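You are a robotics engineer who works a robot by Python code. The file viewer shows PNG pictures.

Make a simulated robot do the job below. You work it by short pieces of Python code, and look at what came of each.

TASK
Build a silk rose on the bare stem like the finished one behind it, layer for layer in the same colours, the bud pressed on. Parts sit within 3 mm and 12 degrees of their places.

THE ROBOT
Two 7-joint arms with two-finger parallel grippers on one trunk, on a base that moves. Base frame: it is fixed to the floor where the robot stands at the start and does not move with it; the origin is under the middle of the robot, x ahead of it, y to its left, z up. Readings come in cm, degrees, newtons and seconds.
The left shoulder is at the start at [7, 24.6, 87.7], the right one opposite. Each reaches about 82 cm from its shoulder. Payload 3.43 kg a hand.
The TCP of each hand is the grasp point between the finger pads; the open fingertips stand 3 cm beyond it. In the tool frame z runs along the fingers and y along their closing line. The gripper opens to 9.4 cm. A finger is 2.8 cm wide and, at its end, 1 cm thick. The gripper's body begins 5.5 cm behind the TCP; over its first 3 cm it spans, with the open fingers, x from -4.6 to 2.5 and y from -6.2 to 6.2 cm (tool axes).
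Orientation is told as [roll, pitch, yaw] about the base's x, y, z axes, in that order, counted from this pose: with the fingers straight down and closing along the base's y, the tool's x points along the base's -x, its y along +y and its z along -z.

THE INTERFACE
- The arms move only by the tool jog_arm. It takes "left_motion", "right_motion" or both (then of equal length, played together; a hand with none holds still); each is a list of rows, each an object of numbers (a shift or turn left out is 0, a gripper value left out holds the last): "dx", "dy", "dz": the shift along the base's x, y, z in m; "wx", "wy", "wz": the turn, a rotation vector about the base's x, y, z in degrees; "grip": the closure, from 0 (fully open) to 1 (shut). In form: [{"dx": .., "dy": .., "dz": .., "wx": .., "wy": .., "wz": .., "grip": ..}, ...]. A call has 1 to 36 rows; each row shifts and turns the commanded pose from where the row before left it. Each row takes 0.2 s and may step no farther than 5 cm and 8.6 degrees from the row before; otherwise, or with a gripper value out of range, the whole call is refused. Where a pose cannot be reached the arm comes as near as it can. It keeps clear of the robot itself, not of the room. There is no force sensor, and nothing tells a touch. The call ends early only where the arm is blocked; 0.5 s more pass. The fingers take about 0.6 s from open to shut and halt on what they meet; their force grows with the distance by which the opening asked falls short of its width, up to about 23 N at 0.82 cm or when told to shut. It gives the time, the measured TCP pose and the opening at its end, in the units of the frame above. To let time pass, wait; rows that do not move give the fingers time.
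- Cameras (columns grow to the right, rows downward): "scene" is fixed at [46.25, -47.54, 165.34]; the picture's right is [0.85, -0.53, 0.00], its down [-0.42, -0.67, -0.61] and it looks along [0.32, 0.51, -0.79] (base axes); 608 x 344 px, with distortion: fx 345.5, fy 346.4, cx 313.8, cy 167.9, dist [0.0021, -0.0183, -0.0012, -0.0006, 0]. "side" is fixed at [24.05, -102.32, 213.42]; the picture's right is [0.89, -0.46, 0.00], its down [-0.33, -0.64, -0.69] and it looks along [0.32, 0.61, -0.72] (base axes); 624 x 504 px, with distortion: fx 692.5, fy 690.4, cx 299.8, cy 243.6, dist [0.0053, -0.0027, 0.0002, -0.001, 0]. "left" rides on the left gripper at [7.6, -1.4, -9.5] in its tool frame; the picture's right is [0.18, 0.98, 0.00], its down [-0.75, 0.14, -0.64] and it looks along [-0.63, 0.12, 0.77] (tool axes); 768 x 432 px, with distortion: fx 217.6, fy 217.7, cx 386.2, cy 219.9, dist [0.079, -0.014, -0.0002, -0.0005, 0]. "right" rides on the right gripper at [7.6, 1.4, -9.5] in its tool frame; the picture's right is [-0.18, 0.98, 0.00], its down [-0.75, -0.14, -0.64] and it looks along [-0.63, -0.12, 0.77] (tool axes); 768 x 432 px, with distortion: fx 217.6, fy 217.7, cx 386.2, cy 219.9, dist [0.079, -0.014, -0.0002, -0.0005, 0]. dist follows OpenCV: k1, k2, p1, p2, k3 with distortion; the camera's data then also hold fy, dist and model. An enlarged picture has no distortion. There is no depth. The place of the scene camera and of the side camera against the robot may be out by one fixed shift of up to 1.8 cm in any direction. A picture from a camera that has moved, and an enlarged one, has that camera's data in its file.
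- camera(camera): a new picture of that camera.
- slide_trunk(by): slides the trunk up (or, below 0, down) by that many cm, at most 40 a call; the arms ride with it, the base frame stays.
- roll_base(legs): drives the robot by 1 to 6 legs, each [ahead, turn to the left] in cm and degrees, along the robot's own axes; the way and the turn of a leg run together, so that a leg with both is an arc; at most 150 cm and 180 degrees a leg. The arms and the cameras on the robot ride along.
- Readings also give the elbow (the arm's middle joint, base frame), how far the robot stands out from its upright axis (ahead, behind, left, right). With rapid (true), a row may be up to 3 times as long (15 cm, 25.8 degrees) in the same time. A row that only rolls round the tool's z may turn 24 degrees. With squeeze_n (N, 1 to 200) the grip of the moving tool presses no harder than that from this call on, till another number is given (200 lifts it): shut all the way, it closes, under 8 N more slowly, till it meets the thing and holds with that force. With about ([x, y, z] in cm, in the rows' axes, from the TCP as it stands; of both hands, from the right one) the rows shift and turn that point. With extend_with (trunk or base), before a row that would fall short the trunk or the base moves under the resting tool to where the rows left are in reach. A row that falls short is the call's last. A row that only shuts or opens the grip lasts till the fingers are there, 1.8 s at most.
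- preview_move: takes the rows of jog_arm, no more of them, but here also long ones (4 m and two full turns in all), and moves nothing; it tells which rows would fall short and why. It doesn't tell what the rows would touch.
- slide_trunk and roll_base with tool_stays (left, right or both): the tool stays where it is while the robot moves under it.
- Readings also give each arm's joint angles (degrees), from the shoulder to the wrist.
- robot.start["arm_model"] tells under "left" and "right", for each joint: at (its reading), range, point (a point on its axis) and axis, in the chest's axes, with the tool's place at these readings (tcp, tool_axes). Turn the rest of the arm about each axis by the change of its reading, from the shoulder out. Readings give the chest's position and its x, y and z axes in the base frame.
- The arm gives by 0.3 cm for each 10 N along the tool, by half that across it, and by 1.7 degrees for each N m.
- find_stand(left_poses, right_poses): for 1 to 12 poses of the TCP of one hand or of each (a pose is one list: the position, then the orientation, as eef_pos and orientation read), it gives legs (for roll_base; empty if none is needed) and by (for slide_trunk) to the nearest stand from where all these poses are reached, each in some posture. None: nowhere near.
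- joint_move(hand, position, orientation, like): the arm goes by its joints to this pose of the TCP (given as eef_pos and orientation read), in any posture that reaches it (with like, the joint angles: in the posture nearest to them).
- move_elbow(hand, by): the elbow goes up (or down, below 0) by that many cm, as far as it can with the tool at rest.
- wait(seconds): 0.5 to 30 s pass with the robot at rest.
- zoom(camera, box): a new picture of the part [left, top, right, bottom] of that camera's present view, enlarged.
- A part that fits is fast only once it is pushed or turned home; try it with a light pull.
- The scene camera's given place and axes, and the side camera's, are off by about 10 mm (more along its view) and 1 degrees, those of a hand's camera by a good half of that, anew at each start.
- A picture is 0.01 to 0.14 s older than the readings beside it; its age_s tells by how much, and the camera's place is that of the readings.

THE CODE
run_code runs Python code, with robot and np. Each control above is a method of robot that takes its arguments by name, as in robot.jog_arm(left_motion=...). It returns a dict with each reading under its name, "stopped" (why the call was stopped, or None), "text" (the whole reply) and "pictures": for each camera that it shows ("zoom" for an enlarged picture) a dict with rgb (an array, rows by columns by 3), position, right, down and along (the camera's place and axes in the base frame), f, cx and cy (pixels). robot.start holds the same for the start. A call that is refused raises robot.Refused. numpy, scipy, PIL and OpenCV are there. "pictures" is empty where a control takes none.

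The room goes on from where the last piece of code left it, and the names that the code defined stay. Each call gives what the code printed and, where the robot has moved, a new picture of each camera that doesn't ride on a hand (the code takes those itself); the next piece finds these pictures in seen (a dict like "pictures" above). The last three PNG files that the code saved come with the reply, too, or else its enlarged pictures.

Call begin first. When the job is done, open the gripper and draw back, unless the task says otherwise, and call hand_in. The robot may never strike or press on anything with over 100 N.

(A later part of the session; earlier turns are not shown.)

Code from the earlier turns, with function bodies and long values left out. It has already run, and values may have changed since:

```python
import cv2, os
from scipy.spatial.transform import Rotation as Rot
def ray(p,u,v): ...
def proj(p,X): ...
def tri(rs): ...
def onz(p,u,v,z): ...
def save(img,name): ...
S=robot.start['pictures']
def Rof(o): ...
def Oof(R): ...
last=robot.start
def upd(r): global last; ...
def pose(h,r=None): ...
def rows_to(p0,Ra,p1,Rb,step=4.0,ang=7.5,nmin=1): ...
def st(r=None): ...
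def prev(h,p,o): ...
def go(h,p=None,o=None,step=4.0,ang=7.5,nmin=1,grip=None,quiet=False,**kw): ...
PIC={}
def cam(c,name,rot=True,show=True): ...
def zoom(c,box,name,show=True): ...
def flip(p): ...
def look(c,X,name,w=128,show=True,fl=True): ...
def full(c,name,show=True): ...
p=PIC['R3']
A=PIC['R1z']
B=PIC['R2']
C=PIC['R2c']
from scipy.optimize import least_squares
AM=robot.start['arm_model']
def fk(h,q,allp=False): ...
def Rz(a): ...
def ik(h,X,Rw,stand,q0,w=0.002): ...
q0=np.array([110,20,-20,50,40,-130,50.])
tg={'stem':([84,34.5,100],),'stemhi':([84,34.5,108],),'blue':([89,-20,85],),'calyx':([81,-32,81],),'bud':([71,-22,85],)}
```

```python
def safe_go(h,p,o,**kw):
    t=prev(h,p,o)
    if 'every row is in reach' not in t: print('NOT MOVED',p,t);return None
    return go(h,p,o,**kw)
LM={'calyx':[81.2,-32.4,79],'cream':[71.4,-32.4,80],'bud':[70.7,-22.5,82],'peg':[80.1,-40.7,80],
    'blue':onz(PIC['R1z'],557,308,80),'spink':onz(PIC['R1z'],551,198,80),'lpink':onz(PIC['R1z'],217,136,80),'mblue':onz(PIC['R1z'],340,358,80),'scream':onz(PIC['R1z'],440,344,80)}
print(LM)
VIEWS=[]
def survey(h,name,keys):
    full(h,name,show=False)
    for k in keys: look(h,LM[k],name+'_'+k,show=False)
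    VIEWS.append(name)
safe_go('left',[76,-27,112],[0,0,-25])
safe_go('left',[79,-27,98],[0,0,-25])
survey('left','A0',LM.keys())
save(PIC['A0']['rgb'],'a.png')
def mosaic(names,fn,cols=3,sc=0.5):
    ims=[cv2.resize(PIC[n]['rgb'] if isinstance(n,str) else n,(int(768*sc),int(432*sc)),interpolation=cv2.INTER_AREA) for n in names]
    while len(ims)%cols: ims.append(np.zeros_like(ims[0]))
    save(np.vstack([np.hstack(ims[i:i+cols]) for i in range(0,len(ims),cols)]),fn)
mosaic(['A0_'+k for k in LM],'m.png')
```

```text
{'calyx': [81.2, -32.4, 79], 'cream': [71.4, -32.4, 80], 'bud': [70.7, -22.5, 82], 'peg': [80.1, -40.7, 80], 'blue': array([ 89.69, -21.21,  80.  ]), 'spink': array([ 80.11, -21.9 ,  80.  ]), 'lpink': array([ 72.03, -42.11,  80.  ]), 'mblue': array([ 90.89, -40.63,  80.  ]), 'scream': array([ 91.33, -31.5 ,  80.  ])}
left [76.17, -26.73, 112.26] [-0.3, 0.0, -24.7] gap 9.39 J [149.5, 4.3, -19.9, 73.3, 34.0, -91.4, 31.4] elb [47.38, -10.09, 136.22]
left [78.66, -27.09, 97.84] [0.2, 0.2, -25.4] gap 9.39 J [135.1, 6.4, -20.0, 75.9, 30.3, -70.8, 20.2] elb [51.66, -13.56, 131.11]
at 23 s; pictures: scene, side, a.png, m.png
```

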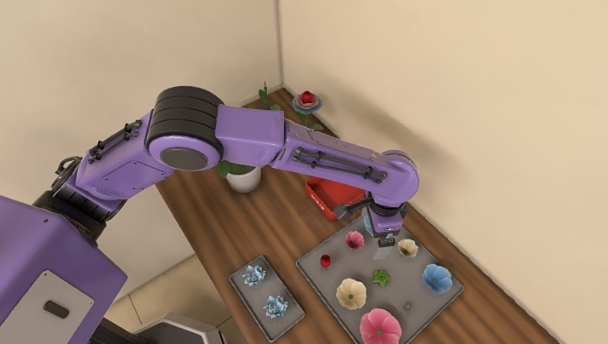

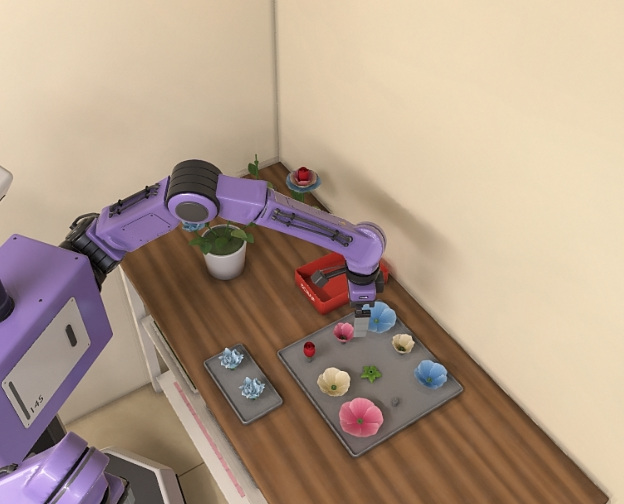

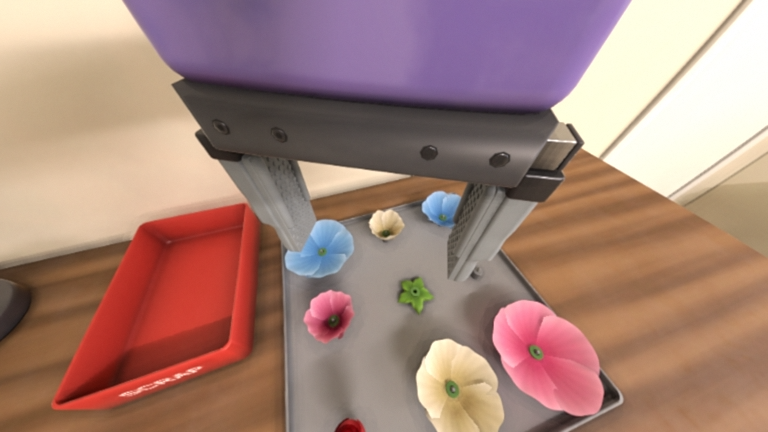

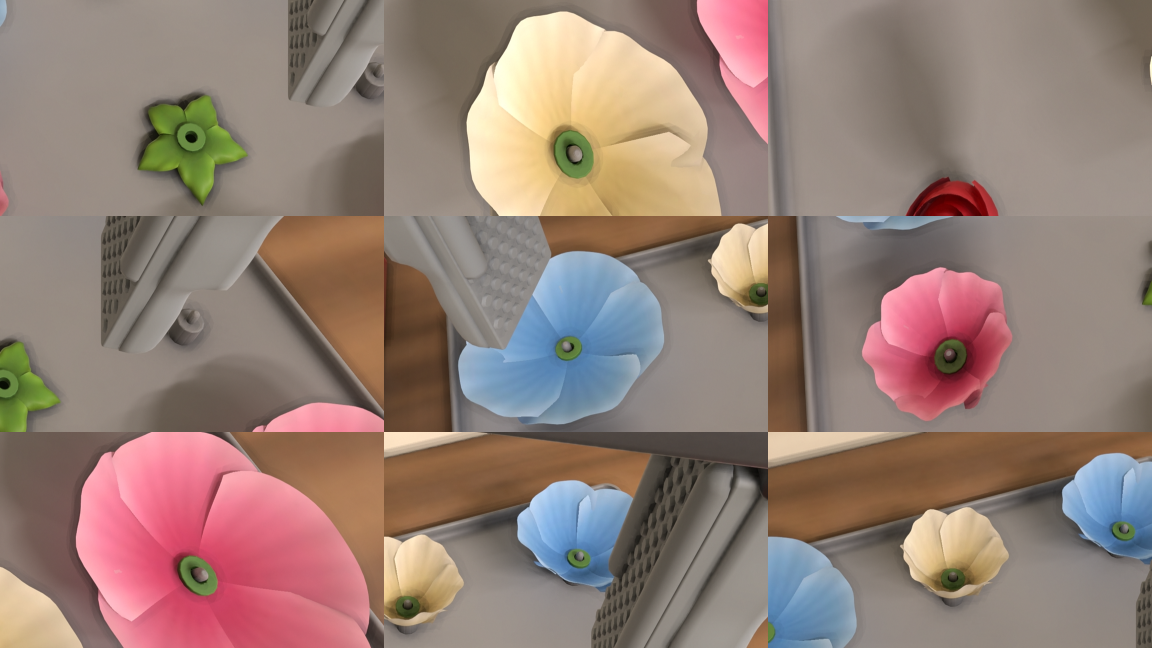

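```python
plan=[([78,-27,93],[0,0,10]),([77,-26,94],[0,0,50]),([79,-27,100],[0,10,75]),([74,-30,96],[0,-25,20]),([72,-27,94],[0,-30,-20]),([80,-33,93],[0,0,-30]),([78,-32,94],[0,5,-65]),([77,-32,99],[0,10,-100]),([78,-26,96],[20,0,-45]),([78,-30,96],[-20,0,-20]),([76,-28,106],[0,10,-20]),([84,-22,94],[0,0,-10])]
for i,(p_,o_) in enumerate(plan):
    if safe_go('left',p_,o_) is not None: survey('left','A%d'%(i+1),LM.keys())
mosaic(VIEWS[1:],'m.png',cols=3)
```

```text
left [78.07, -27.14, 92.93] [0.3, -0.3, 10.0] gap 9.39 J [129.5, 2.1, -24.0, 78.7, 38.0, -64.0, 48.0] elb [51.19, -16.24, 128.99]
left [77.07, -25.95, 94.18] [-0.2, -0.1, 50.1] gap 9.39 J [130.6, -3.4, -30.0, 83.5, 47.7, -65.4, 81.8] elb [49.08, -17.51, 129.62]
left [79.13, -27.04, 99.82] [0.1, 10.4, 74.8] gap 9.39 J [135.0, 1.9, -31.1, 77.9, 55.4, -75.0, 105.6] elb [50.2, -14.88, 131.42]
left [73.79, -29.95, 96.11] [-0.4, -25.1, 20.1] gap 9.39 J [138.9, -17.1, -19.4, 95.9, 14.8, -42.6, 76.3] elb [41.33, -19.81, 132.26]
left [72.16, -27.15, 93.92] [-0.1, -30.1, -20.1] gap 9.39 J [149.4, -4.0, -12.8, 116.5, -12.8, -7.4, 39.4] elb [44.27, -13.51, 136.3]
left [79.97, -32.8, 93.24] [0.4, 0.0, -29.7] gap 9.39 J [123.1, 19.4, 4.8, 60.5, 3.8, -73.8, 34.9] elb [57.03, -12.06, 125.15]
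left [78.02, -32.04, 93.99] [-0.2, 4.7, -65.2] gap 9.39 J [124.5, 22.3, 10.7, 63.2, -2.5, -80.3, 7.3] elb [57.23, -10.69, 125.71]
left [77.04, -32.01, 98.84] [0.1, 10.4, -99.6] gap 9.39 J [128.7, 23.0, 17.1, 64.7, -10.6, -90.8, -15.6] elb [56.77, -9.81, 127.36]
left [78.01, -25.93, 95.97] [20.1, 0.1, -45.4] gap 9.39 J [138.0, 12.9, -3.5, 84.5, -16.4, -64.4, 31.1] elb [52.6, -11.1, 131.68]
left [78.02, -29.98, 95.97] [-20.2, -0.1, -19.9] gap 9.39 J [137.2, 34.9, 5.4, 77.8, 5.5, -61.8, 31.3] elb [58.24, -2.78, 128.19]
left [75.86, -27.92, 106.0] [0.0, 10.0, -19.8] gap 9.39 J [141.1, 21.5, 1.9, 67.4, 15.5, -98.6, 52.8] elb [54.37, -7.04, 132.06]
left [84.25, -21.89, 94.13] [0.2, 0.3, -10.2] gap 9.39 J [131.3, 29.2, -4.4, 67.2, 2.3, -71.8, 43.0] elb [58.79, -6.0, 127.28]
at 44 s; pictures: scene, side, m.png
```

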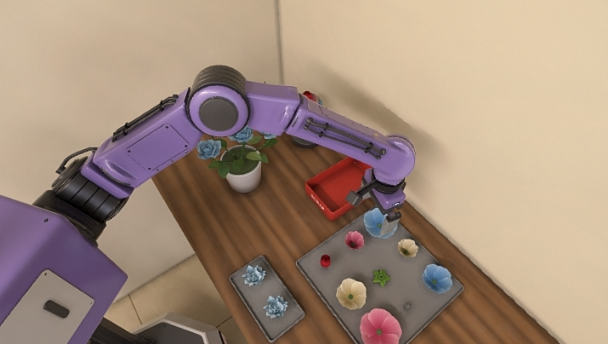

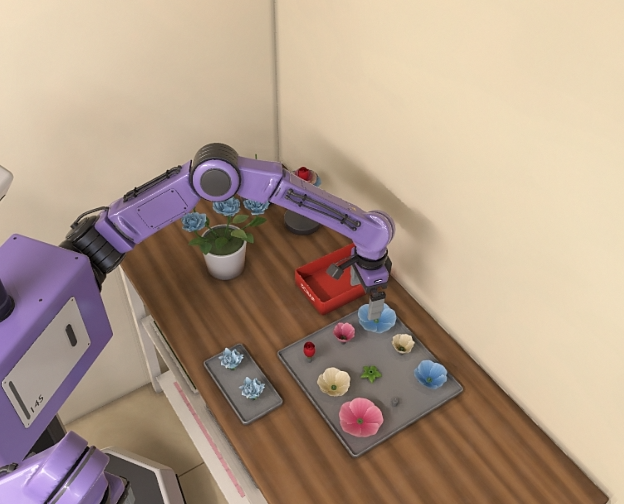

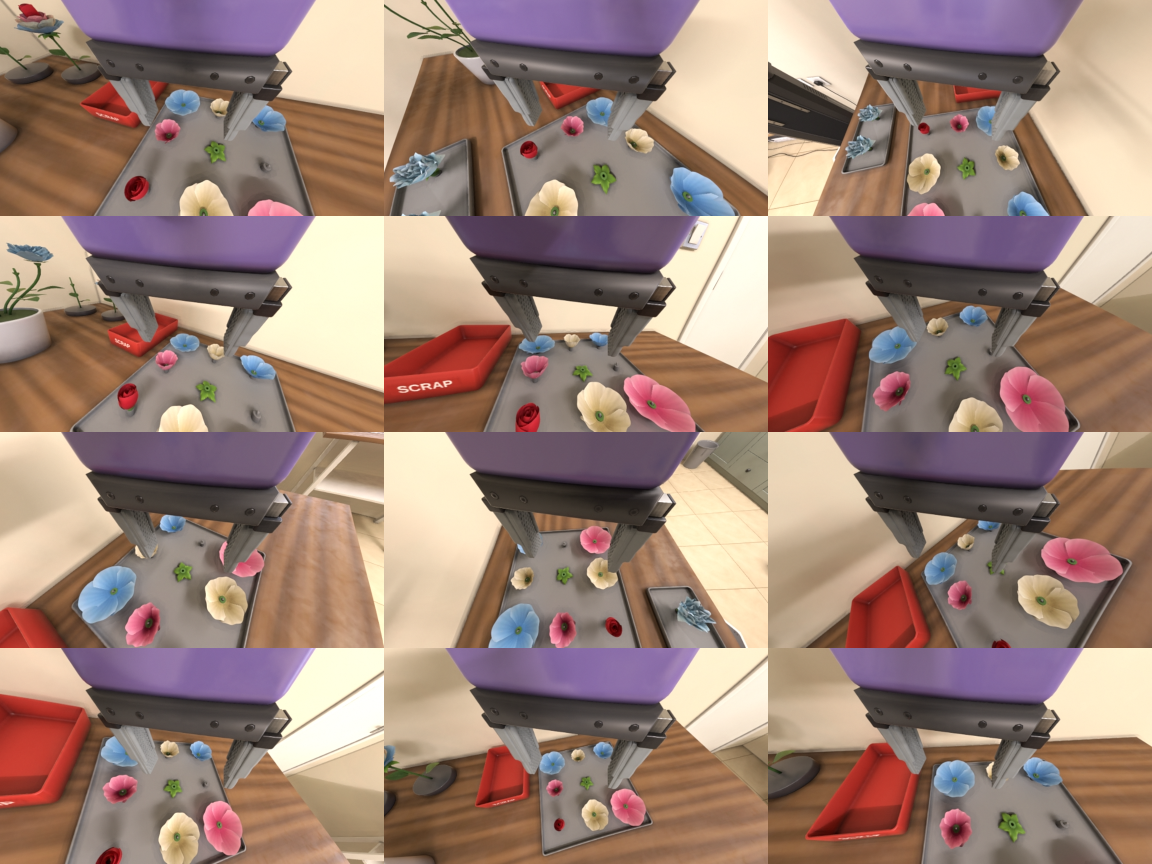

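```python
def greenmask(im):
    f=cv2.GaussianBlur(im,(0,0),0.8).astype(float);r,g,b=f[...,0],f[...,1],f[...,2]
    return ((g>r*1.03)&(g>b*1.25)&(g>20)).astype(np.uint8)
def det_hub(p,X,maxd=130):
    m=greenmask(p['rgb']);u=proj(p,X)
    m=cv2.morphologyEx(m,cv2.MORPH_CLOSE,np.ones((3,3),np.uint8))
    cs,_=cv2.findContours(m,cv2.RETR_EXTERNAL,cv2.CHAIN_APPROX_NONE);best=None
    for c in cs:
        if cv2.contourArea(c)<150: continue
        hull=cv2.convexHull(c);mm=np.zeros_like(m);cv2.fillConvexPoly(mm,hull,1)
        cc=max(cv2.findContours(mm,cv2.RETR_EXTERNAL,cv2.CHAIN_APPROX_NONE)[0],key=len)
        e=cv2.fitEllipse(cc);d=np.linalg.norm(np.array(e[0])-u)
        x,y,w,h=cv2.boundingRect(c)
        if x<=0 or y<=0 or x+w>=m.shape[1] or y+h>=m.shape[0]: continue
        if d<maxd and (best is None or d<best[0]): best=(d,e)
    return None if best is None else best[1]
def det_hole(p,X,maxd=130,thr=0.45):
    im=p['rgb'];m=greenmask(im);u=proj(p,X)
    m=cv2.morphologyEx(m,cv2.MORPH_CLOSE,np.ones((5,5),np.uint8))
    cs,_=cv2.findContours(m,cv2.RETR_EXTERNAL,cv2.CHAIN_APPROX_NONE)
    cs=[c for c in cs if cv2.contourArea(c)>1500]
    if not cs: return None
    c=min(cs,key=lambda c:np.linalg.norm(c[:,0].mean(0)-u));mm=np.zeros_like(m);cv2.drawContours(mm,[c],-1,1,-1)
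    g=cv2.GaussianBlur(im[...,1].astype(np.float32),(0,0),0.7)
    med=np.median(g[mm>0]);mm=cv2.erode(mm,np.ones((15,15),np.uint8))
    d=((g<med*0.62)&(mm>0)).astype(np.uint8);d=cv2.morphologyEx(d,cv2.MORPH_OPEN,np.ones((4,4),np.uint8))
    cs=[c for c in cv2.findContours(d,cv2.RETR_EXTERNAL,cv2.CHAIN_APPROX_NONE)[0] if len(c)>15]
    if not cs: return None
    return cv2.fitEllipse(max(cs,key=cv2.contourArea))
DET={};tiles=[]
keys=['calyx','cream','blue','spink','lpink','mblue','scream']
for v in VIEWS:
    row=[]
    for k in keys:
        p=PIC[v+'_'+k];e=(det_hole if k=='calyx' else det_hub)(p,LM[k])
        t=np.zeros((90,90,3),np.uint8)
        if e is not None:
            DET[v,k]=e;im=p['rgb'].copy();cv2.ellipse(im,e,(255,255,255),1)
            t=cv2.getRectSubPix(im,(90,90),e[0])
        row.append(t)
    tiles.append(np.vstack(row))
save(np.hstack(tiles),'m.png')
```

```text
at 44 s; pictures: m.png
```

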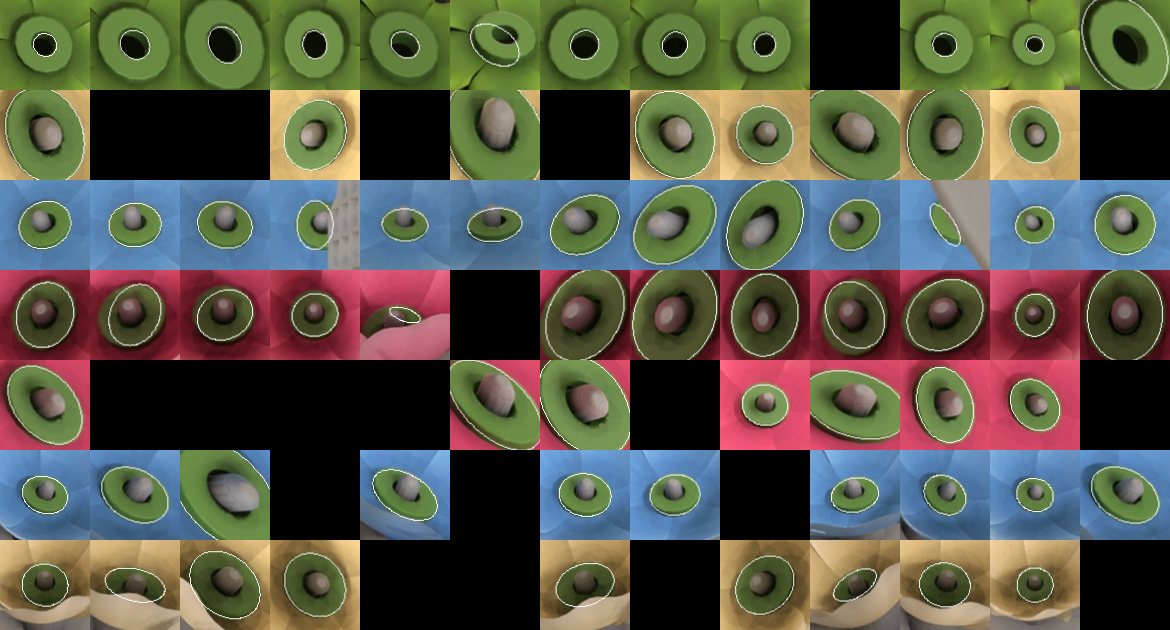

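```python
bad={('A5','calyx'),('A12','calyx'),('A4','calyx'),('A3','blue'),('A10','blue'),('A4','spink'),('A1','spink'),('A9','spink'),('A5','blue')}
bad|={(v,'scream') for v in ['A0','A1','A2','A6','A9','A10']}
OBS=[(v,k,PIC[v+'_'+k],np.array(e[0])) for (v,k),e in DET.items() if (v,k) not in bad]
F=np.diag([-1.,-1,1])
def Cmat(p):
    C=np.array([p['right'],p['down'],p['along']],float).T
    U,_,Vt=np.linalg.svd(C);C=U@Vt
    return C@F if p.get('flipped') else C
CAL={'left':np.zeros(6),'right':np.zeros(6),'side':np.zeros(6),'scene':np.zeros(6)}
def corr(p,cal=None,dv=None):
    cal=CAL[p['cam']] if cal is None else cal
    C=Cmat(p);o=np.array(p['position'],float)+C@cal[:3];C=C@Rot.from_rotvec(cal[3:],degrees=True).as_matrix()
    if dv is not None:
        piv=o+C@np.array([0,-7.0,0]);Rv=Rot.from_rotvec(dv[3:],degrees=True).as_matrix()
        o=piv+Rv@(o-piv)+dv[:3];C=Rv@C
    if p.get('flipped'): C=C@F
    q=dict(p);q['position']=o;q['right'],q['down'],q['along']=C.T
    return q
def ba(OBS,h,LM0,fixed=(),sp=0.08,sa=0.15,calfix=False):
    vs=sorted({o[0] for o in OBS});ks=sorted({o[1] for o in OBS}-set(fixed))
    def unpack(x): return x[:6],{**{k:np.array(LM0[k]) for k in fixed},**dict(zip(ks,x[6:6+3*len(ks)].reshape(-1,3)))},dict(zip(vs,x[6+3*len(ks):].reshape(-1,6)))
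    def f(x):
        cal,L,D=unpack(x);r=[]
        for v,k,p,uv in OBS: r+=list((proj(corr(p,cal,D[v]),L[k])-uv)/1.2)
        for v in vs: r+=list(D[v][:3]/sp)+list(D[v][3:]/sa)
        r+=list((cal-CAL[h])*1000) if calfix else list(cal[:3]/0.6)+list(cal[3:]/0.8)
        return np.array(r)
    x0=np.r_[CAL[h],np.array([LM0[k] for k in ks],float).ravel(),np.zeros(6*len(vs))]
    s=least_squares(f,x0,loss='soft_l1',f_scale=2)
    cov=np.linalg.inv(s.jac.T@s.jac)
    return unpack(s.x)+(s,np.sqrt(np.diag(cov)))
cal,L,D,s,sd=ba(OBS,'left',LM)
print('cal',cal,sd[:6]);
for k in L: print(k,L[k])
for v in D: print(v,D[v])
print(np.sqrt(np.mean(s.fun[:2*len(OBS)]**2))*1.2,np.abs(s.fun[:2*len(OBS)]).max()*1.2)
# nominal mount
for v in VIEWS[:4]:
    p=PIC[v];T,Rt=pose('left',p['last']);print(Rt.T@(p['position']-T),(Rt.T@Cmat(p)).T.ravel().round(4))
```

```text
cal [-0.42  0.17 -0.33 -0.46  0.04 -0.41] [0.07 0.09 0.14 0.12 0.17 0.23]
blue [ 88.74 -21.29  80.01]
calyx [ 80.26 -32.49  79.21]
cream [ 70.49 -32.46  80.09]
lpink [ 71.23 -42.24  80.11]
mblue [ 90.24 -40.84  80.  ]
scream [ 89.5  -31.03  80.03]
spink [ 79.27 -21.94  80.02]
A0 [ 0.06 -0.01  0.03  0.03 -0.06 -0.04]
A1 [ 0.03  0.01 -0.    0.01 -0.04  0.04]
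A10 [-0.03  0.05  0.04  0.04  0.01 -0.04]
A11 [ 0.01 -0.01  0.03 -0.06 -0.05  0.04]
A12 [ 0.   -0.05 -0.03 -0.01  0.04 -0.07]
A2 [-0.04 -0.03  0.02 -0.01  0.03 -0.07]
A3 [ 0.02 -0.   -0.03 -0.02 -0.04 -0.06]
A4 [-0.01 -0.03  0.01 -0.06 -0.01 -0.02]
A5 [ 0.03  0.03 -0.01  0.04 -0.01  0.06]
A6 [-0.    0.02 -0.    0.01 -0.04  0.05]
A7 [-0.04 -0.    0.03 -0.01  0.01  0.03]
A8 [-0.03 -0.05 -0.09 -0.04  0.07  0.06]
A9 [-0.    0.08 -0.01  0.09  0.02  0.09]
0.25439141680976507 0.9064784647282522
[ 7.7  -1.51 -9.59] [ 0.19  0.98 -0.   -0.75  0.14 -0.64 -0.63  0.12  0.76]
[ 7.72 -1.41 -9.6 ] [ 0.18  0.98  0.   -0.75  0.14 -0.64 -0.63  0.12  0.77]
[ 7.65 -1.37 -9.48] [ 0.19  0.98  0.   -0.75  0.14 -0.64 -0.63  0.12  0.77]
[ 7.73 -1.13 -9.69] [ 0.18  0.98 -0.   -0.75  0.14 -0.64 -0.63  0.12  0.77]
at 44 s; pictures: none, as the robot has not moved
```

```python
CAL['left']=cal.copy();LM.update(L);OBS_L=OBS
ms=[];rs=[]
for v in VIEWS:
    p=PIC[v];T,Rt=pose('left',p['last']);ms.append(Rt.T@(p['position']-T));rs.append(Rt.T@Cmat(p))
MNT={'left':(np.mean(ms,0),Rot.from_matrix(rs).mean().as_matrix())}
print(MNT['left'][0],np.std(ms,0),np.degrees(np.std((Rot.from_matrix(rs)*Rot.from_matrix(MNT['left'][1]).inv()).as_rotvec(),0)))
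# FK vs eef vs cam
for v in VIEWS:
    p=PIC[v];l=p['last'];T,Rt=fk('left',l['left_joint angles']);Cx=np.array(l['chest axes']).T
    Rc=Cmat(p)@MNT['left'][1].T;Tc=p['position']-Rc@MNT['left'][0]
    print(v,Cx@T+l['chest position']-Tc,np.array(l['left_eef_pos'])-Tc,l['chest position'])
safe_go('left',[78,-15,120],[0,0,0])
safe_go('left',[76,12,122],[0,0,20])
full('left','B0')
```

```text
[ 7.66 -1.43 -9.59] [0.06 0.12 0.08] [0.05 0.09 0.09]
A0 [ 0.14  0.01 -0.  ] [ 0.05  0.05 -0.01] [10.69, -9.6, 112.62]
A1 [ 0.09  0.02 -0.01] [0.07 0.01 0.01] [10.72, -9.61, 112.62]
A2 [-0.02 -0.04 -0.05] [ 0.04 -0.03  0.13] [10.66, -9.65, 112.7]
A3 [ 0.07 -0.07 -0.08] [ 0.3  -0.03 -0.11] [10.67, -9.65, 112.7]
A4 [ 0.03 -0.04 -0.06] [ 0.05 -0.09  0.07] [10.67, -9.64, 112.65]
A5 [0.03 0.14 0.08] [ 0.2   0.   -0.07] [10.73, -9.55, 112.71]
A6 [0.03 0.11 0.14] [0.   0.07 0.04] [10.68, -9.54, 112.66]
A7 [-0.02  0.12  0.12] [-0.04  0.02  0.14] [10.7, -9.55, 112.66]
A8 [ 0.05  0.09 -0.04] [-0.02  0.   -0.1 ] [10.71, -9.57, 112.66]
A9 [-0.08  0.16 -0.01] [0.08 0.19 0.03] [10.57, -9.6, 112.72]
A10 [-0.13  0.07  0.1 ] [-0.03  0.15  0.06] [10.56, -9.61, 112.72]
A11 [-0.05  0.07  0.02] [-0.02  0.05 -0.02] [10.59, -9.59, 112.72]
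A12 [-0.15 -0.08 -0.  ] [-0.09 -0.01 -0.04] [10.55, -9.6, 112.68]
left [78.04, -15.15, 119.97] [0.0, -0.1, -0.2] gap 9.39 J [166.4, 21.9, -14.8, 73.8, 16.2, -104.8, 63.5] elb [48.75, 1.09, 138.05]
left [75.71, 11.83, 121.73] [-0.2, -0.2, 20.1] gap 9.39 J [161.0, 7.1, -76.9, 81.0, 50.6, -106.2, 26.8] elb [45.13, -2.56, 139.52]
at 48 s; pictures: scene, side, B0.png
```

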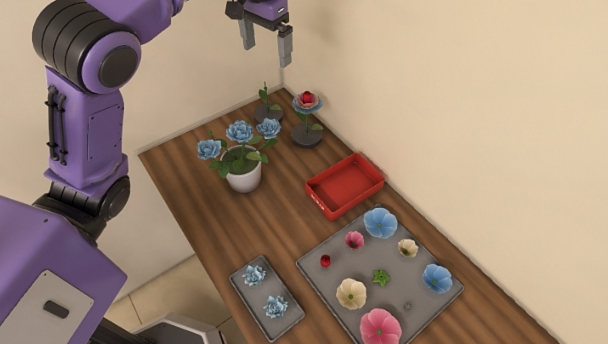

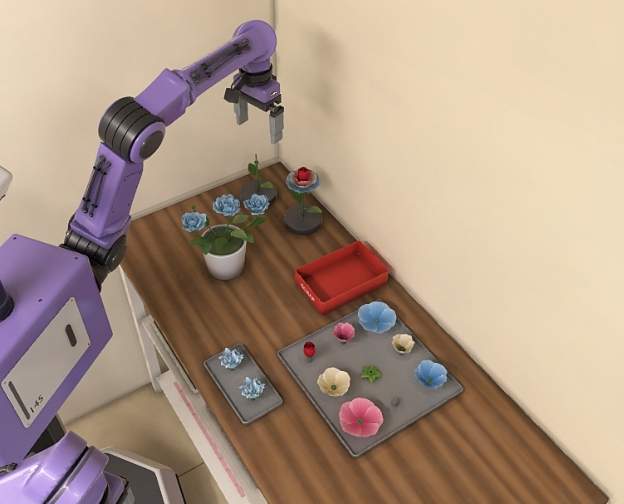

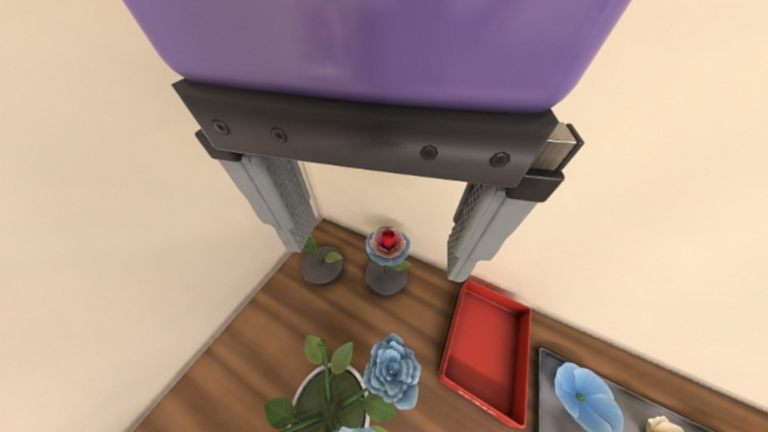

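```python
def tool_from(p):
    m,Rm=MNT[p['cam']];Rc=Cmat(p)@Rm.T
    return p['position']-Rc@m,Rc
zoom('left',[330,0,560,220],'B0z',show=False);PIC['B0z']=flip(PIC['B0z']);save(PIC['B0z']['rgb'],'b0.png')
safe_go('left',[72,26,120],[0,5,10])
full('left','B1')
look('left',[86,27,88],'B1z',w=200)
```

```text
left [72.05, 25.85, 120.26] [0.2, 5.2, 9.9] gap 9.39 J [156.1, 22.0, -98.9, 71.8, 62.0, -115.5, -1.0] elb [51.06, 1.55, 136.47]
at 49 s; pictures: scene, side, b0.png, B1.png, B1z.png
```

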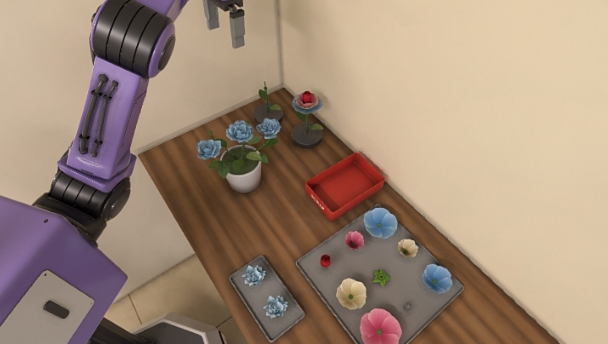

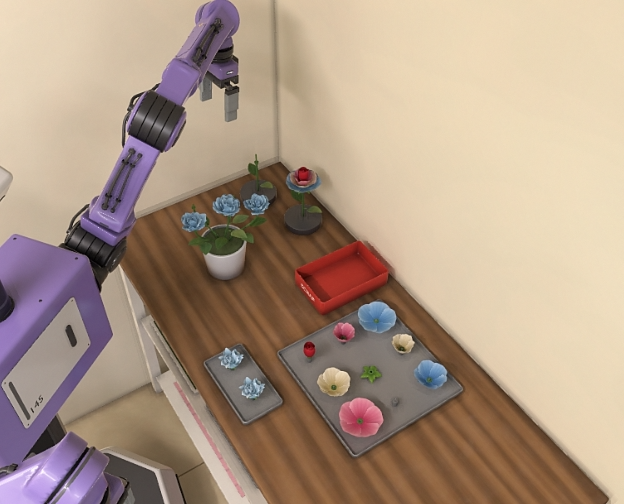

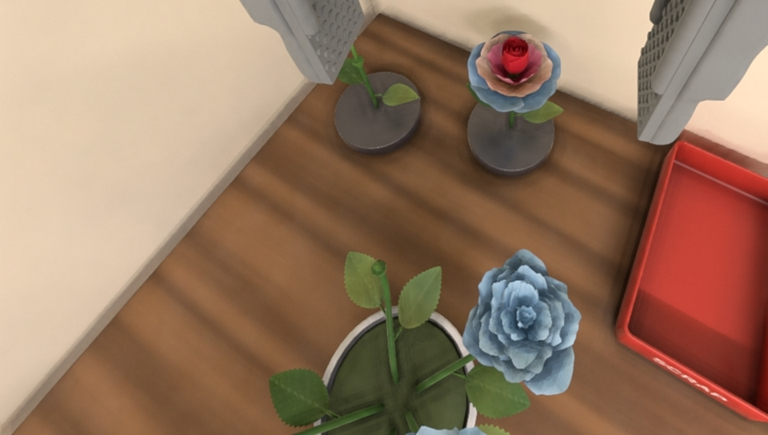

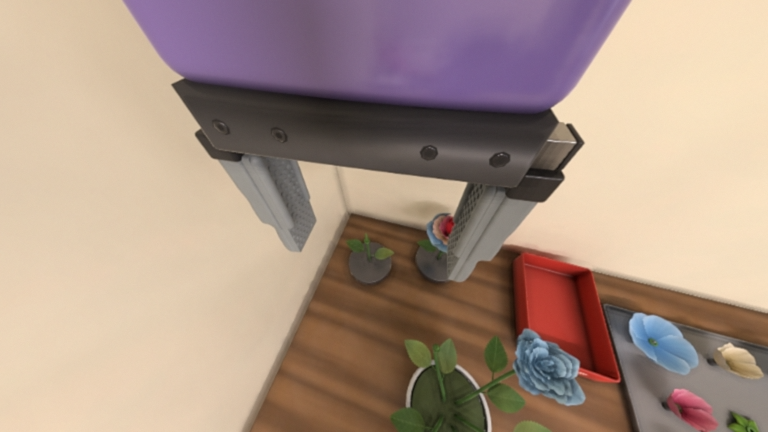

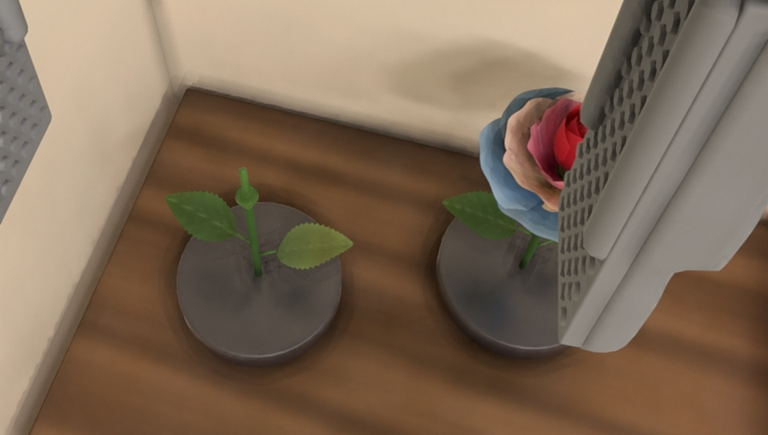

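```python
def cray(n,u,v): return ray(corr(PIC[n]),u,v)
print('bare base',tri([cray('B0z',377,106),cray('B1z',259,274)]))
print('bare knob',tri([cray('B0z',357,62),cray('B1z',247,195)]))
print('model base',tri([cray('B0z',511,127),cray('B1z',523,267)]))
print('flowerR',tri([cray('B0z',526,316),cray('B1',546,367)]))
print('vase stalk',tri([cray('B0z',379,267),cray('B1',437,349)]))
print('corner',tri([cray('B0z',380,13),cray('B1z',187,88)]))
print('baretip',tri([cray('L1z',492,326),cray('B1z',243.5,169)]))
for uv in [(187,88),(30,435),(480,160)]: print(onz(corr(PIC['B1z']),*uv,77.5))
for uv in [(350,213),(245,432),(600,276),(760,316)]: print(onz(corr(PIC['B1']),*uv,77.5))
look('left',[68,18,100],'B1v',w=128)
```

```text
bare base (array([84.2 , 33.79, 80.44]), [0.18, 0.18])
bare knob (array([84.21, 33.86, 90.54]), [0.01, 0.01])
model base (array([90.51, 18.42, 80.12]), [0.13, 0.13])
flowerR (array([ 72.44,   7.65, 101.59]), [0.23, 0.23])
vase stalk (array([70.34, 17.47, 96.66]), [0.2, 0.2])
corner (array([97.56, 45.62, 76.9 ]), [0.12, 0.12])
baretip (array([83.95, 33.72, 93.86]), [0.04, 0.04])
[97.07 45.32 77.5 ]
[70.94 43.28 77.5 ]
[98.62 22.81 77.5 ]
[96.76 45.47 77.5 ]
[50.16 42.4  77.5 ]
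[100.89 -17.04  77.5 ]
[102.75 -43.79  77.5 ]
at 49 s; pictures: B1v.png
```

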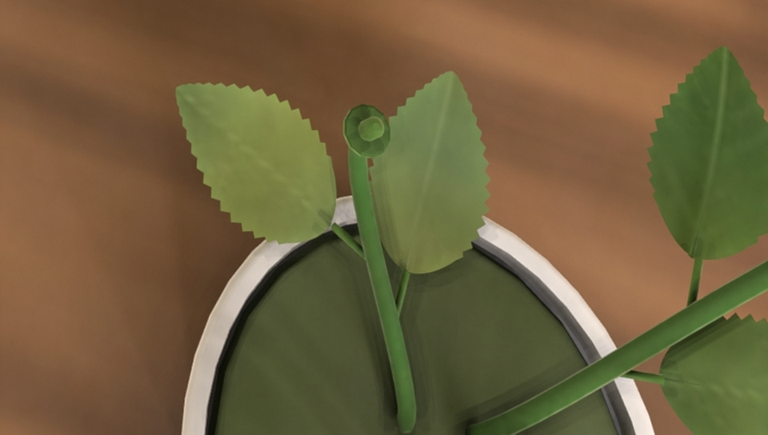

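```python
LM['pin']=np.array([84.0,33.8,93]);LM['model']=np.array([90.5,18.4,94])
safe_go('left',[80,30,112],[0,0,10])
safe_go('left',[82,31,104],[0,0,10])
full('left','C0');look('left',LM['pin'],'C0_pin');look('left',LM['model'],'C0_model',w=160);st()
```

```text
left [80.17, 30.39, 112.06] [0.0, 0.0, 10.3] gap 9.39 J [153.0, 39.8, -94.5, 56.8, 62.5, -104.0, -3.3] elb [55.9, 7.56, 130.84]
left [81.95, 30.68, 103.72] [0.0, 0.0, 10.3] gap 9.39 J [145.4, 45.6, -88.9, 58.7, 62.5, -92.9, -9.3] elb [58.24, 7.52, 127.69]
left [81.95, 30.68, 103.72] [0.0, 0.0, 10.3] gap 9.39 J [145.4, 45.6, -88.9, 58.7, 62.5, -92.9, -9.3] elb [58.24, 7.52, 127.69]
right [18.42, -57.89, 118.06] [0.3, 0.2, -50.2] gap 9.39 J [155.4, 52.1, 52.8, 105.6, -7.8, -122.9, 86.4] elb [-13.53, -51.82, 129.57]
t 51.8 base [10.66, -9.69, -49.9] out [47.3, 27.2, 85.9, 53.9] chest [10.69, -9.67, 112.59] stopped None
at 52 s; pictures: scene, side, C0.png, C0_pin.png, C0_model.png
```

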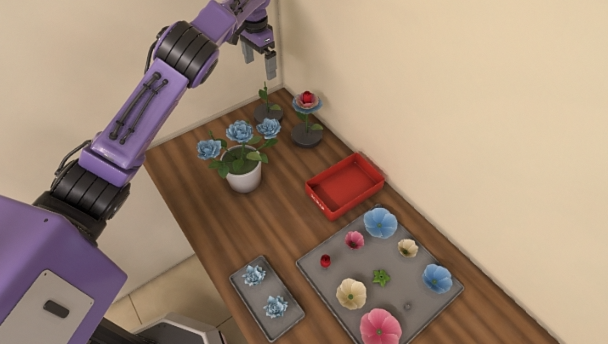

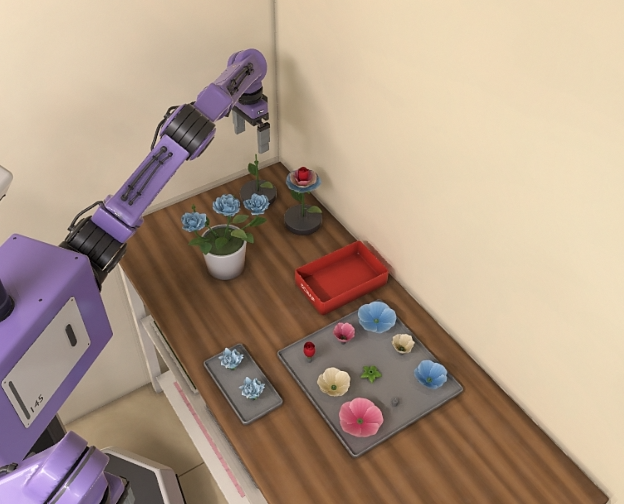

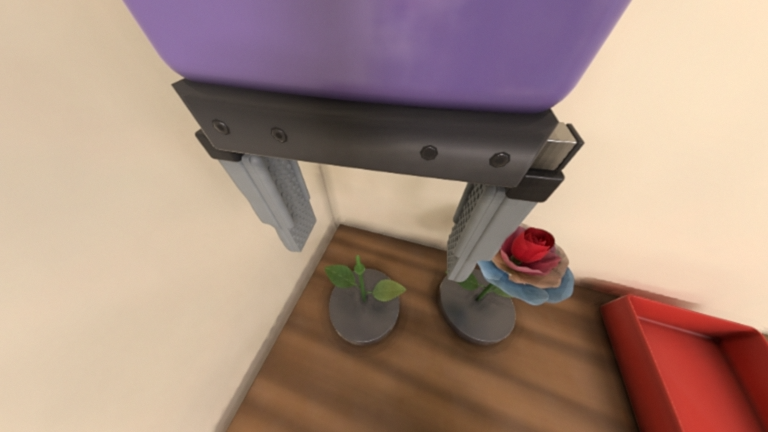

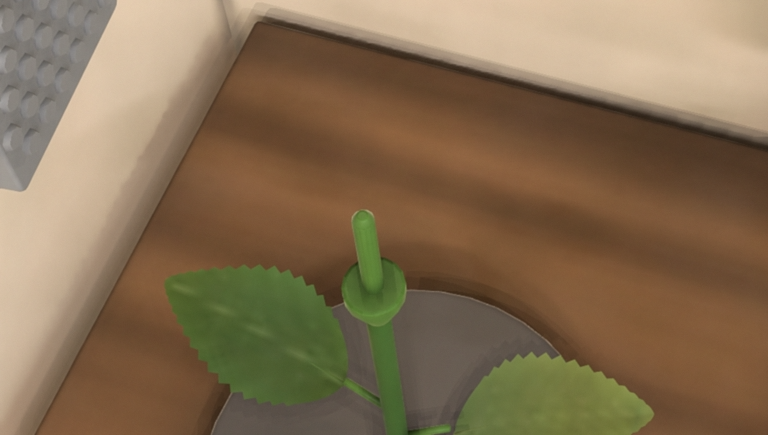

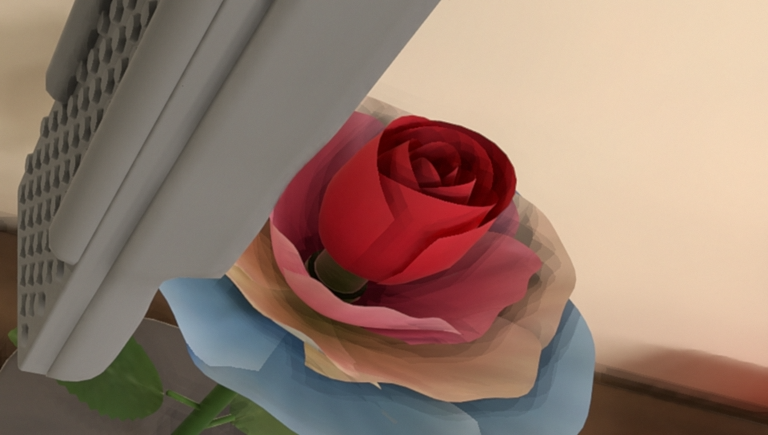

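```python
plan=[([82,31,100],[0,0,50]),([80,31,100],[0,-25,20]),([81,32,101],[0,-15,-25]),([84,26,104],[0,0,-40]),([89,19,106],[0,15,0]),([86,15,104],[0,0,40])]
for i,(p_,o_) in enumerate(plan):
    n='C%d'%(i+1)
    if safe_go('left',p_,o_) is not None:
        full('left',n,show=False);look('left',LM['pin'],n+'_pin',show=False);look('left',LM['model'],n+'_model',w=160,show=False)
mosaic(['C%d_pin'%i for i in range(1,7)],'m.png',cols=2,sc=1)
mosaic(['C%d_model'%i for i in range(1,7)],'m2.png',cols=2,sc=1)
```

```text
left [82.08, 31.01, 100.24] [0.2, 0.1, 49.5] gap 9.39 J [138.9, 48.0, -87.3, 59.7, 67.0, -89.8, 26.0] elb [59.49, 7.26, 125.63]
left [79.9, 31.05, 99.82] [-0.2, -25.2, 20.4] gap 9.39 J [147.2, 32.8, -89.3, 93.3, 75.7, -50.0, -42.9] elb [55.85, 2.7, 131.81]
left [81.01, 32.17, 101.15] [-0.4, -15.1, -25.1] gap 9.39 J [153.4, 45.0, -92.9, 70.2, 69.7, -79.6, -62.9] elb [56.25, 9.21, 129.27]
left [83.99, 25.77, 103.92] [0.3, 0.3, -40.0] gap 9.39 J [142.6, 40.9, -82.4, 61.1, 59.9, -91.0, -54.6] elb [58.18, 4.87, 128.14]
NOT MOVED [89, 19, 106] left hand would fall short: row 6 (row 6: the arm is stretched; short by 1.1 cm and 5.0 degrees; the last pose is in reach with the trunk moved by 10.0 cm; with extend_with the robot looks for a place from which the rows are in reach)
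left [85.98, 15.05, 104.07] [0.2, -0.2, 40.1] gap 9.39 J [131.2, 27.5, -77.9, 68.9, 70.8, -92.5, 30.9] elb [58.22, -3.32, 128.3]
Traceback (most recent call last):
  File "code20", line 7, in <module>
    mosaic(['C%d_pin'%i for i in range(1,7)],'m.png',cols=2,sc=1)
    ~~~~~~^^^^^^^^^^^^^^^^^^^^^^^^^^^^^^^^^^^^^^^^^^^^^^^^^^^^^^^
  File "code12", line 19, in mosaic
    ims=[cv2.resize(PIC[n]['rgb'] if isinstance(n,str) else n,(int(768*sc),int(432*sc)),interpolation=cv2.INTER_AREA) for n in names]
                    ~~~^^^
KeyError: 'C5_pin'
at 61 s; pictures: scene, side, 375_zoom.png, 381_zoom.png, 383_zoom.png
```

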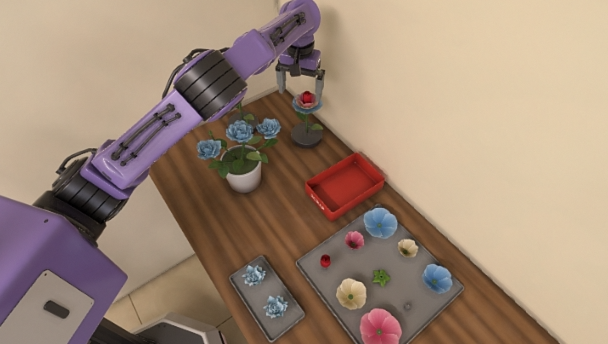

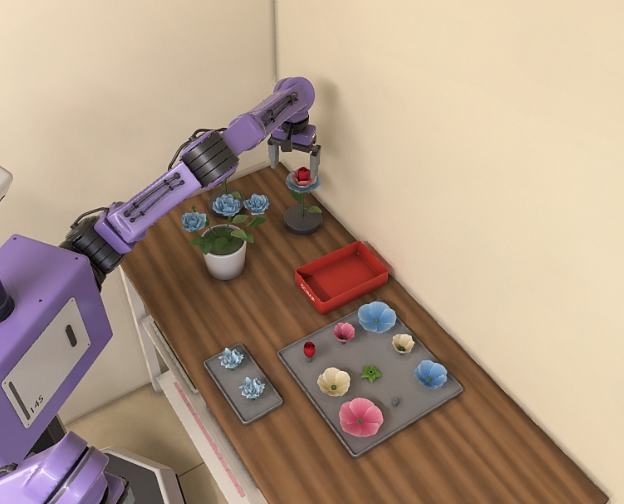

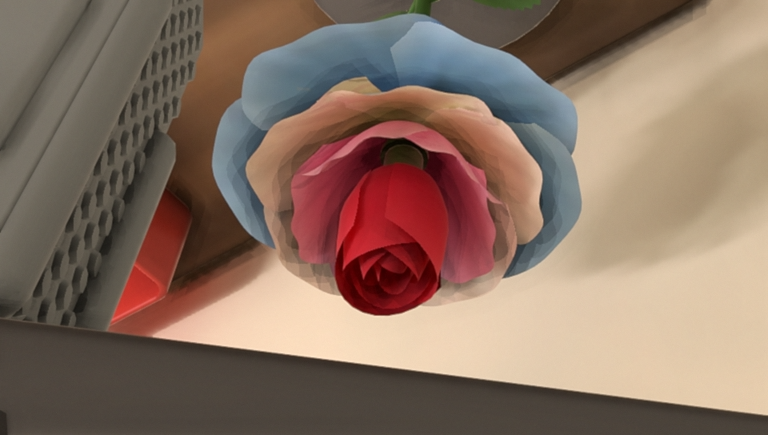

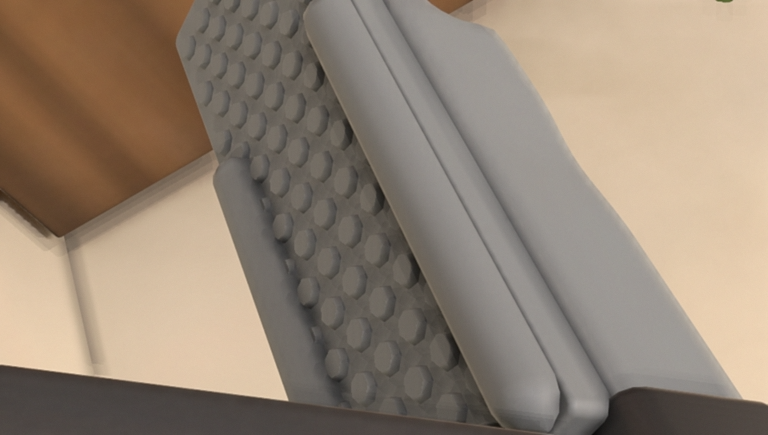

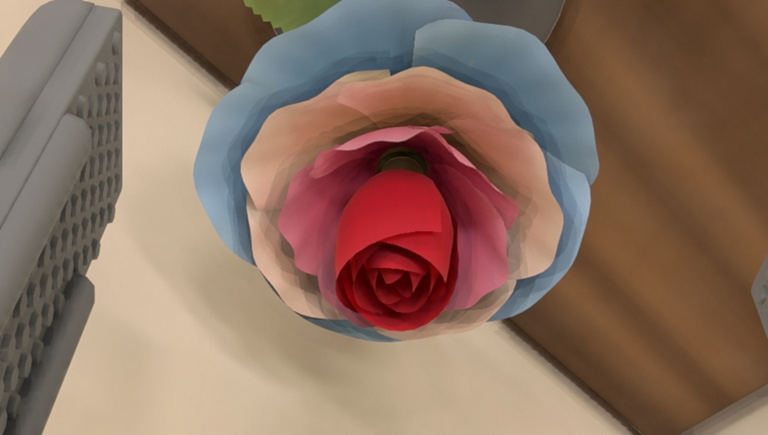

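```python
mosaic(['C%d_pin'%i for i in range(1,5)],'m.png',cols=2,sc=1)
mosaic(['C%d_model'%i for i in (1,2,3,4)],'m2.png',cols=2,sc=1)
```

```text
at 61 s; pictures: m.png, m2.png
```

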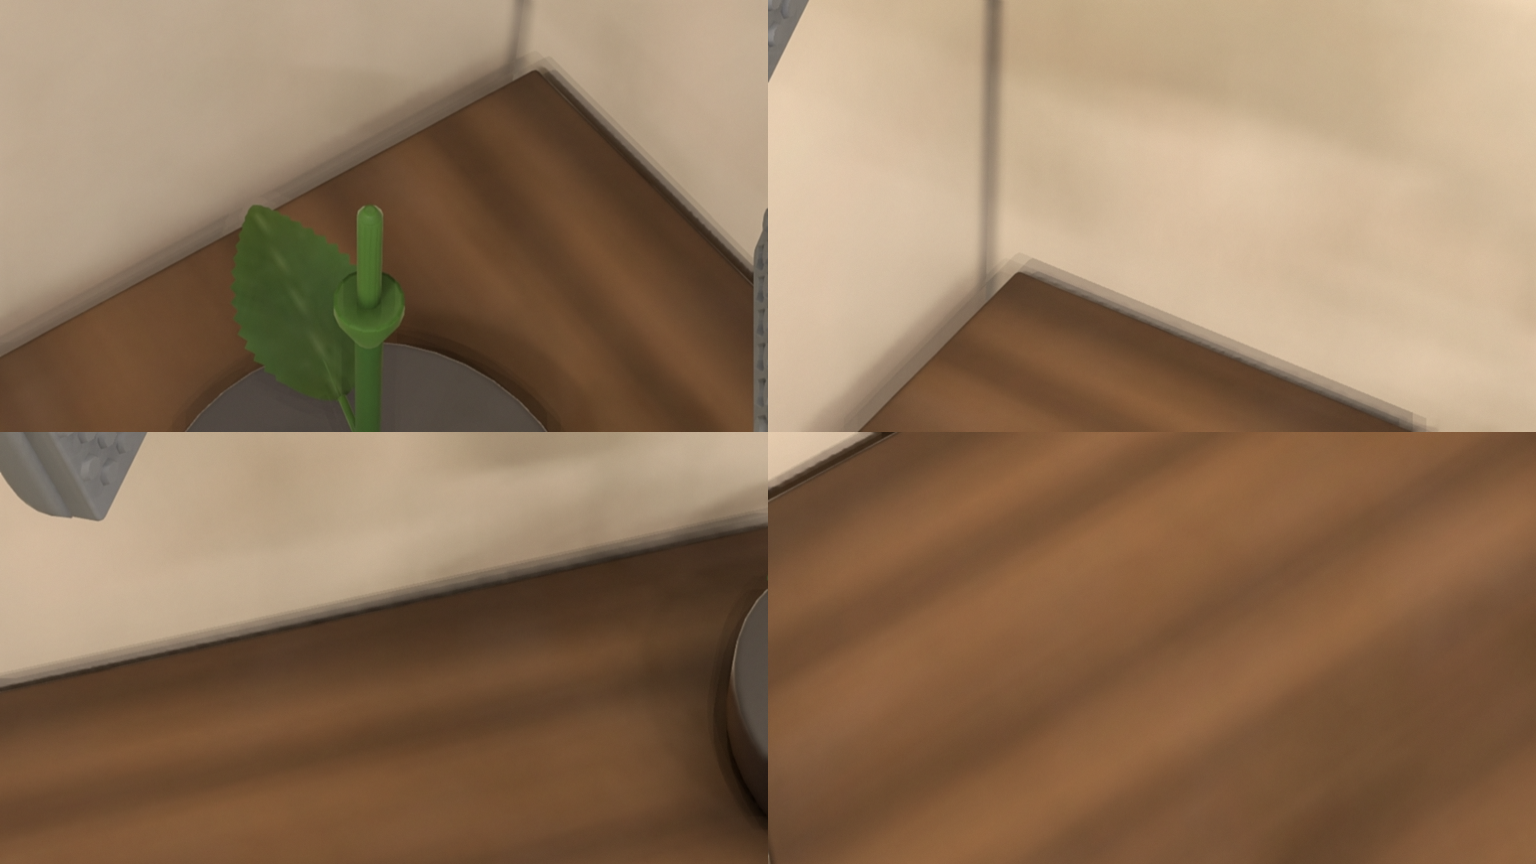

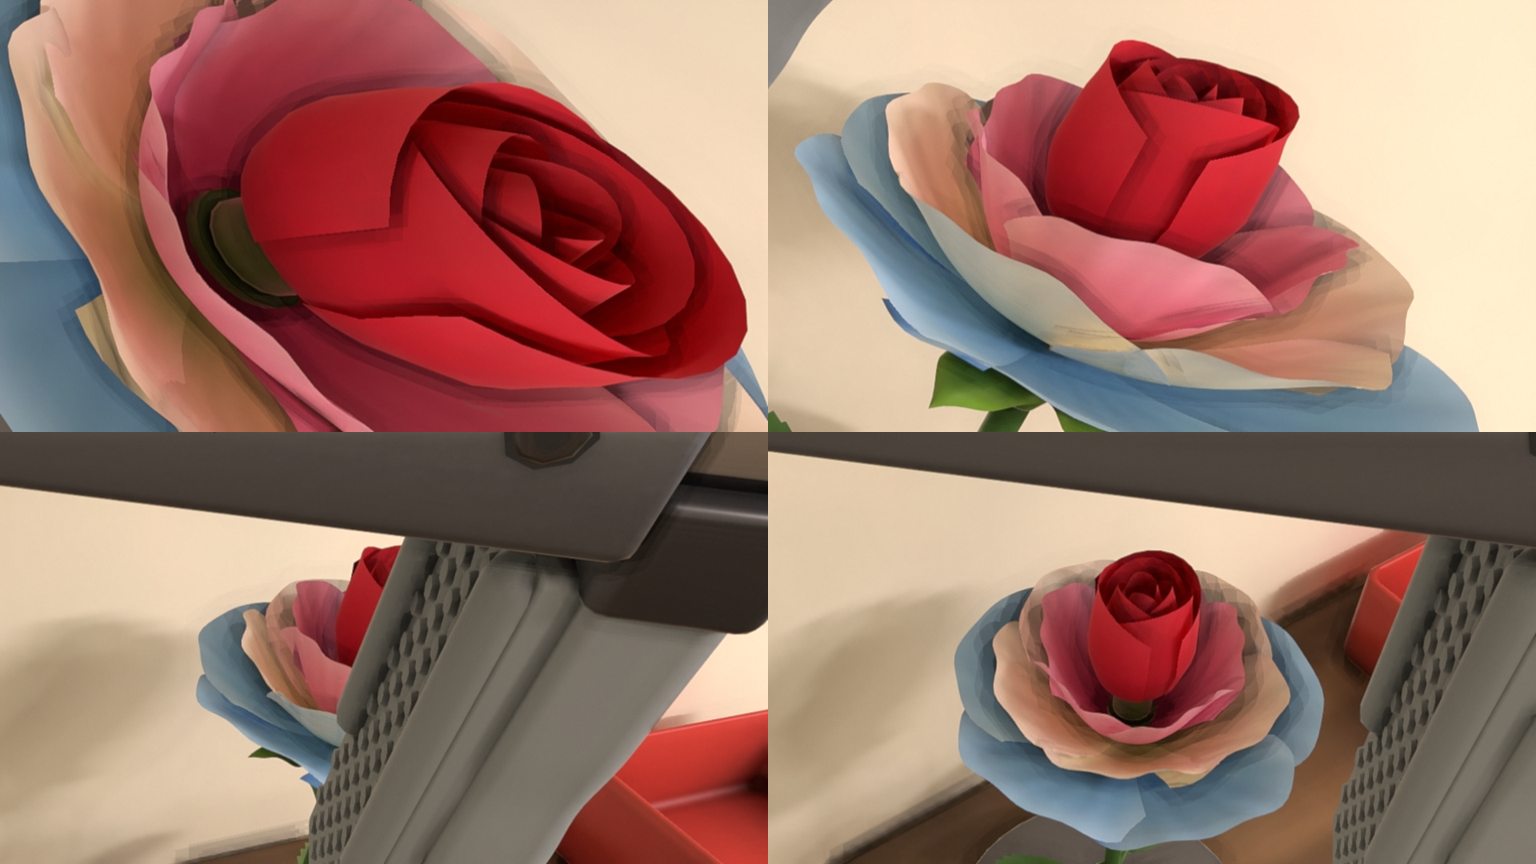

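```python
mosaic(['C0','C1','C2','C3','C4','C6'],'m.png',cols=2,sc=1)
zoom('side',[180,130,340,260],'s1')
```

```text
at 61 s; pictures: m.png, s1.png
```

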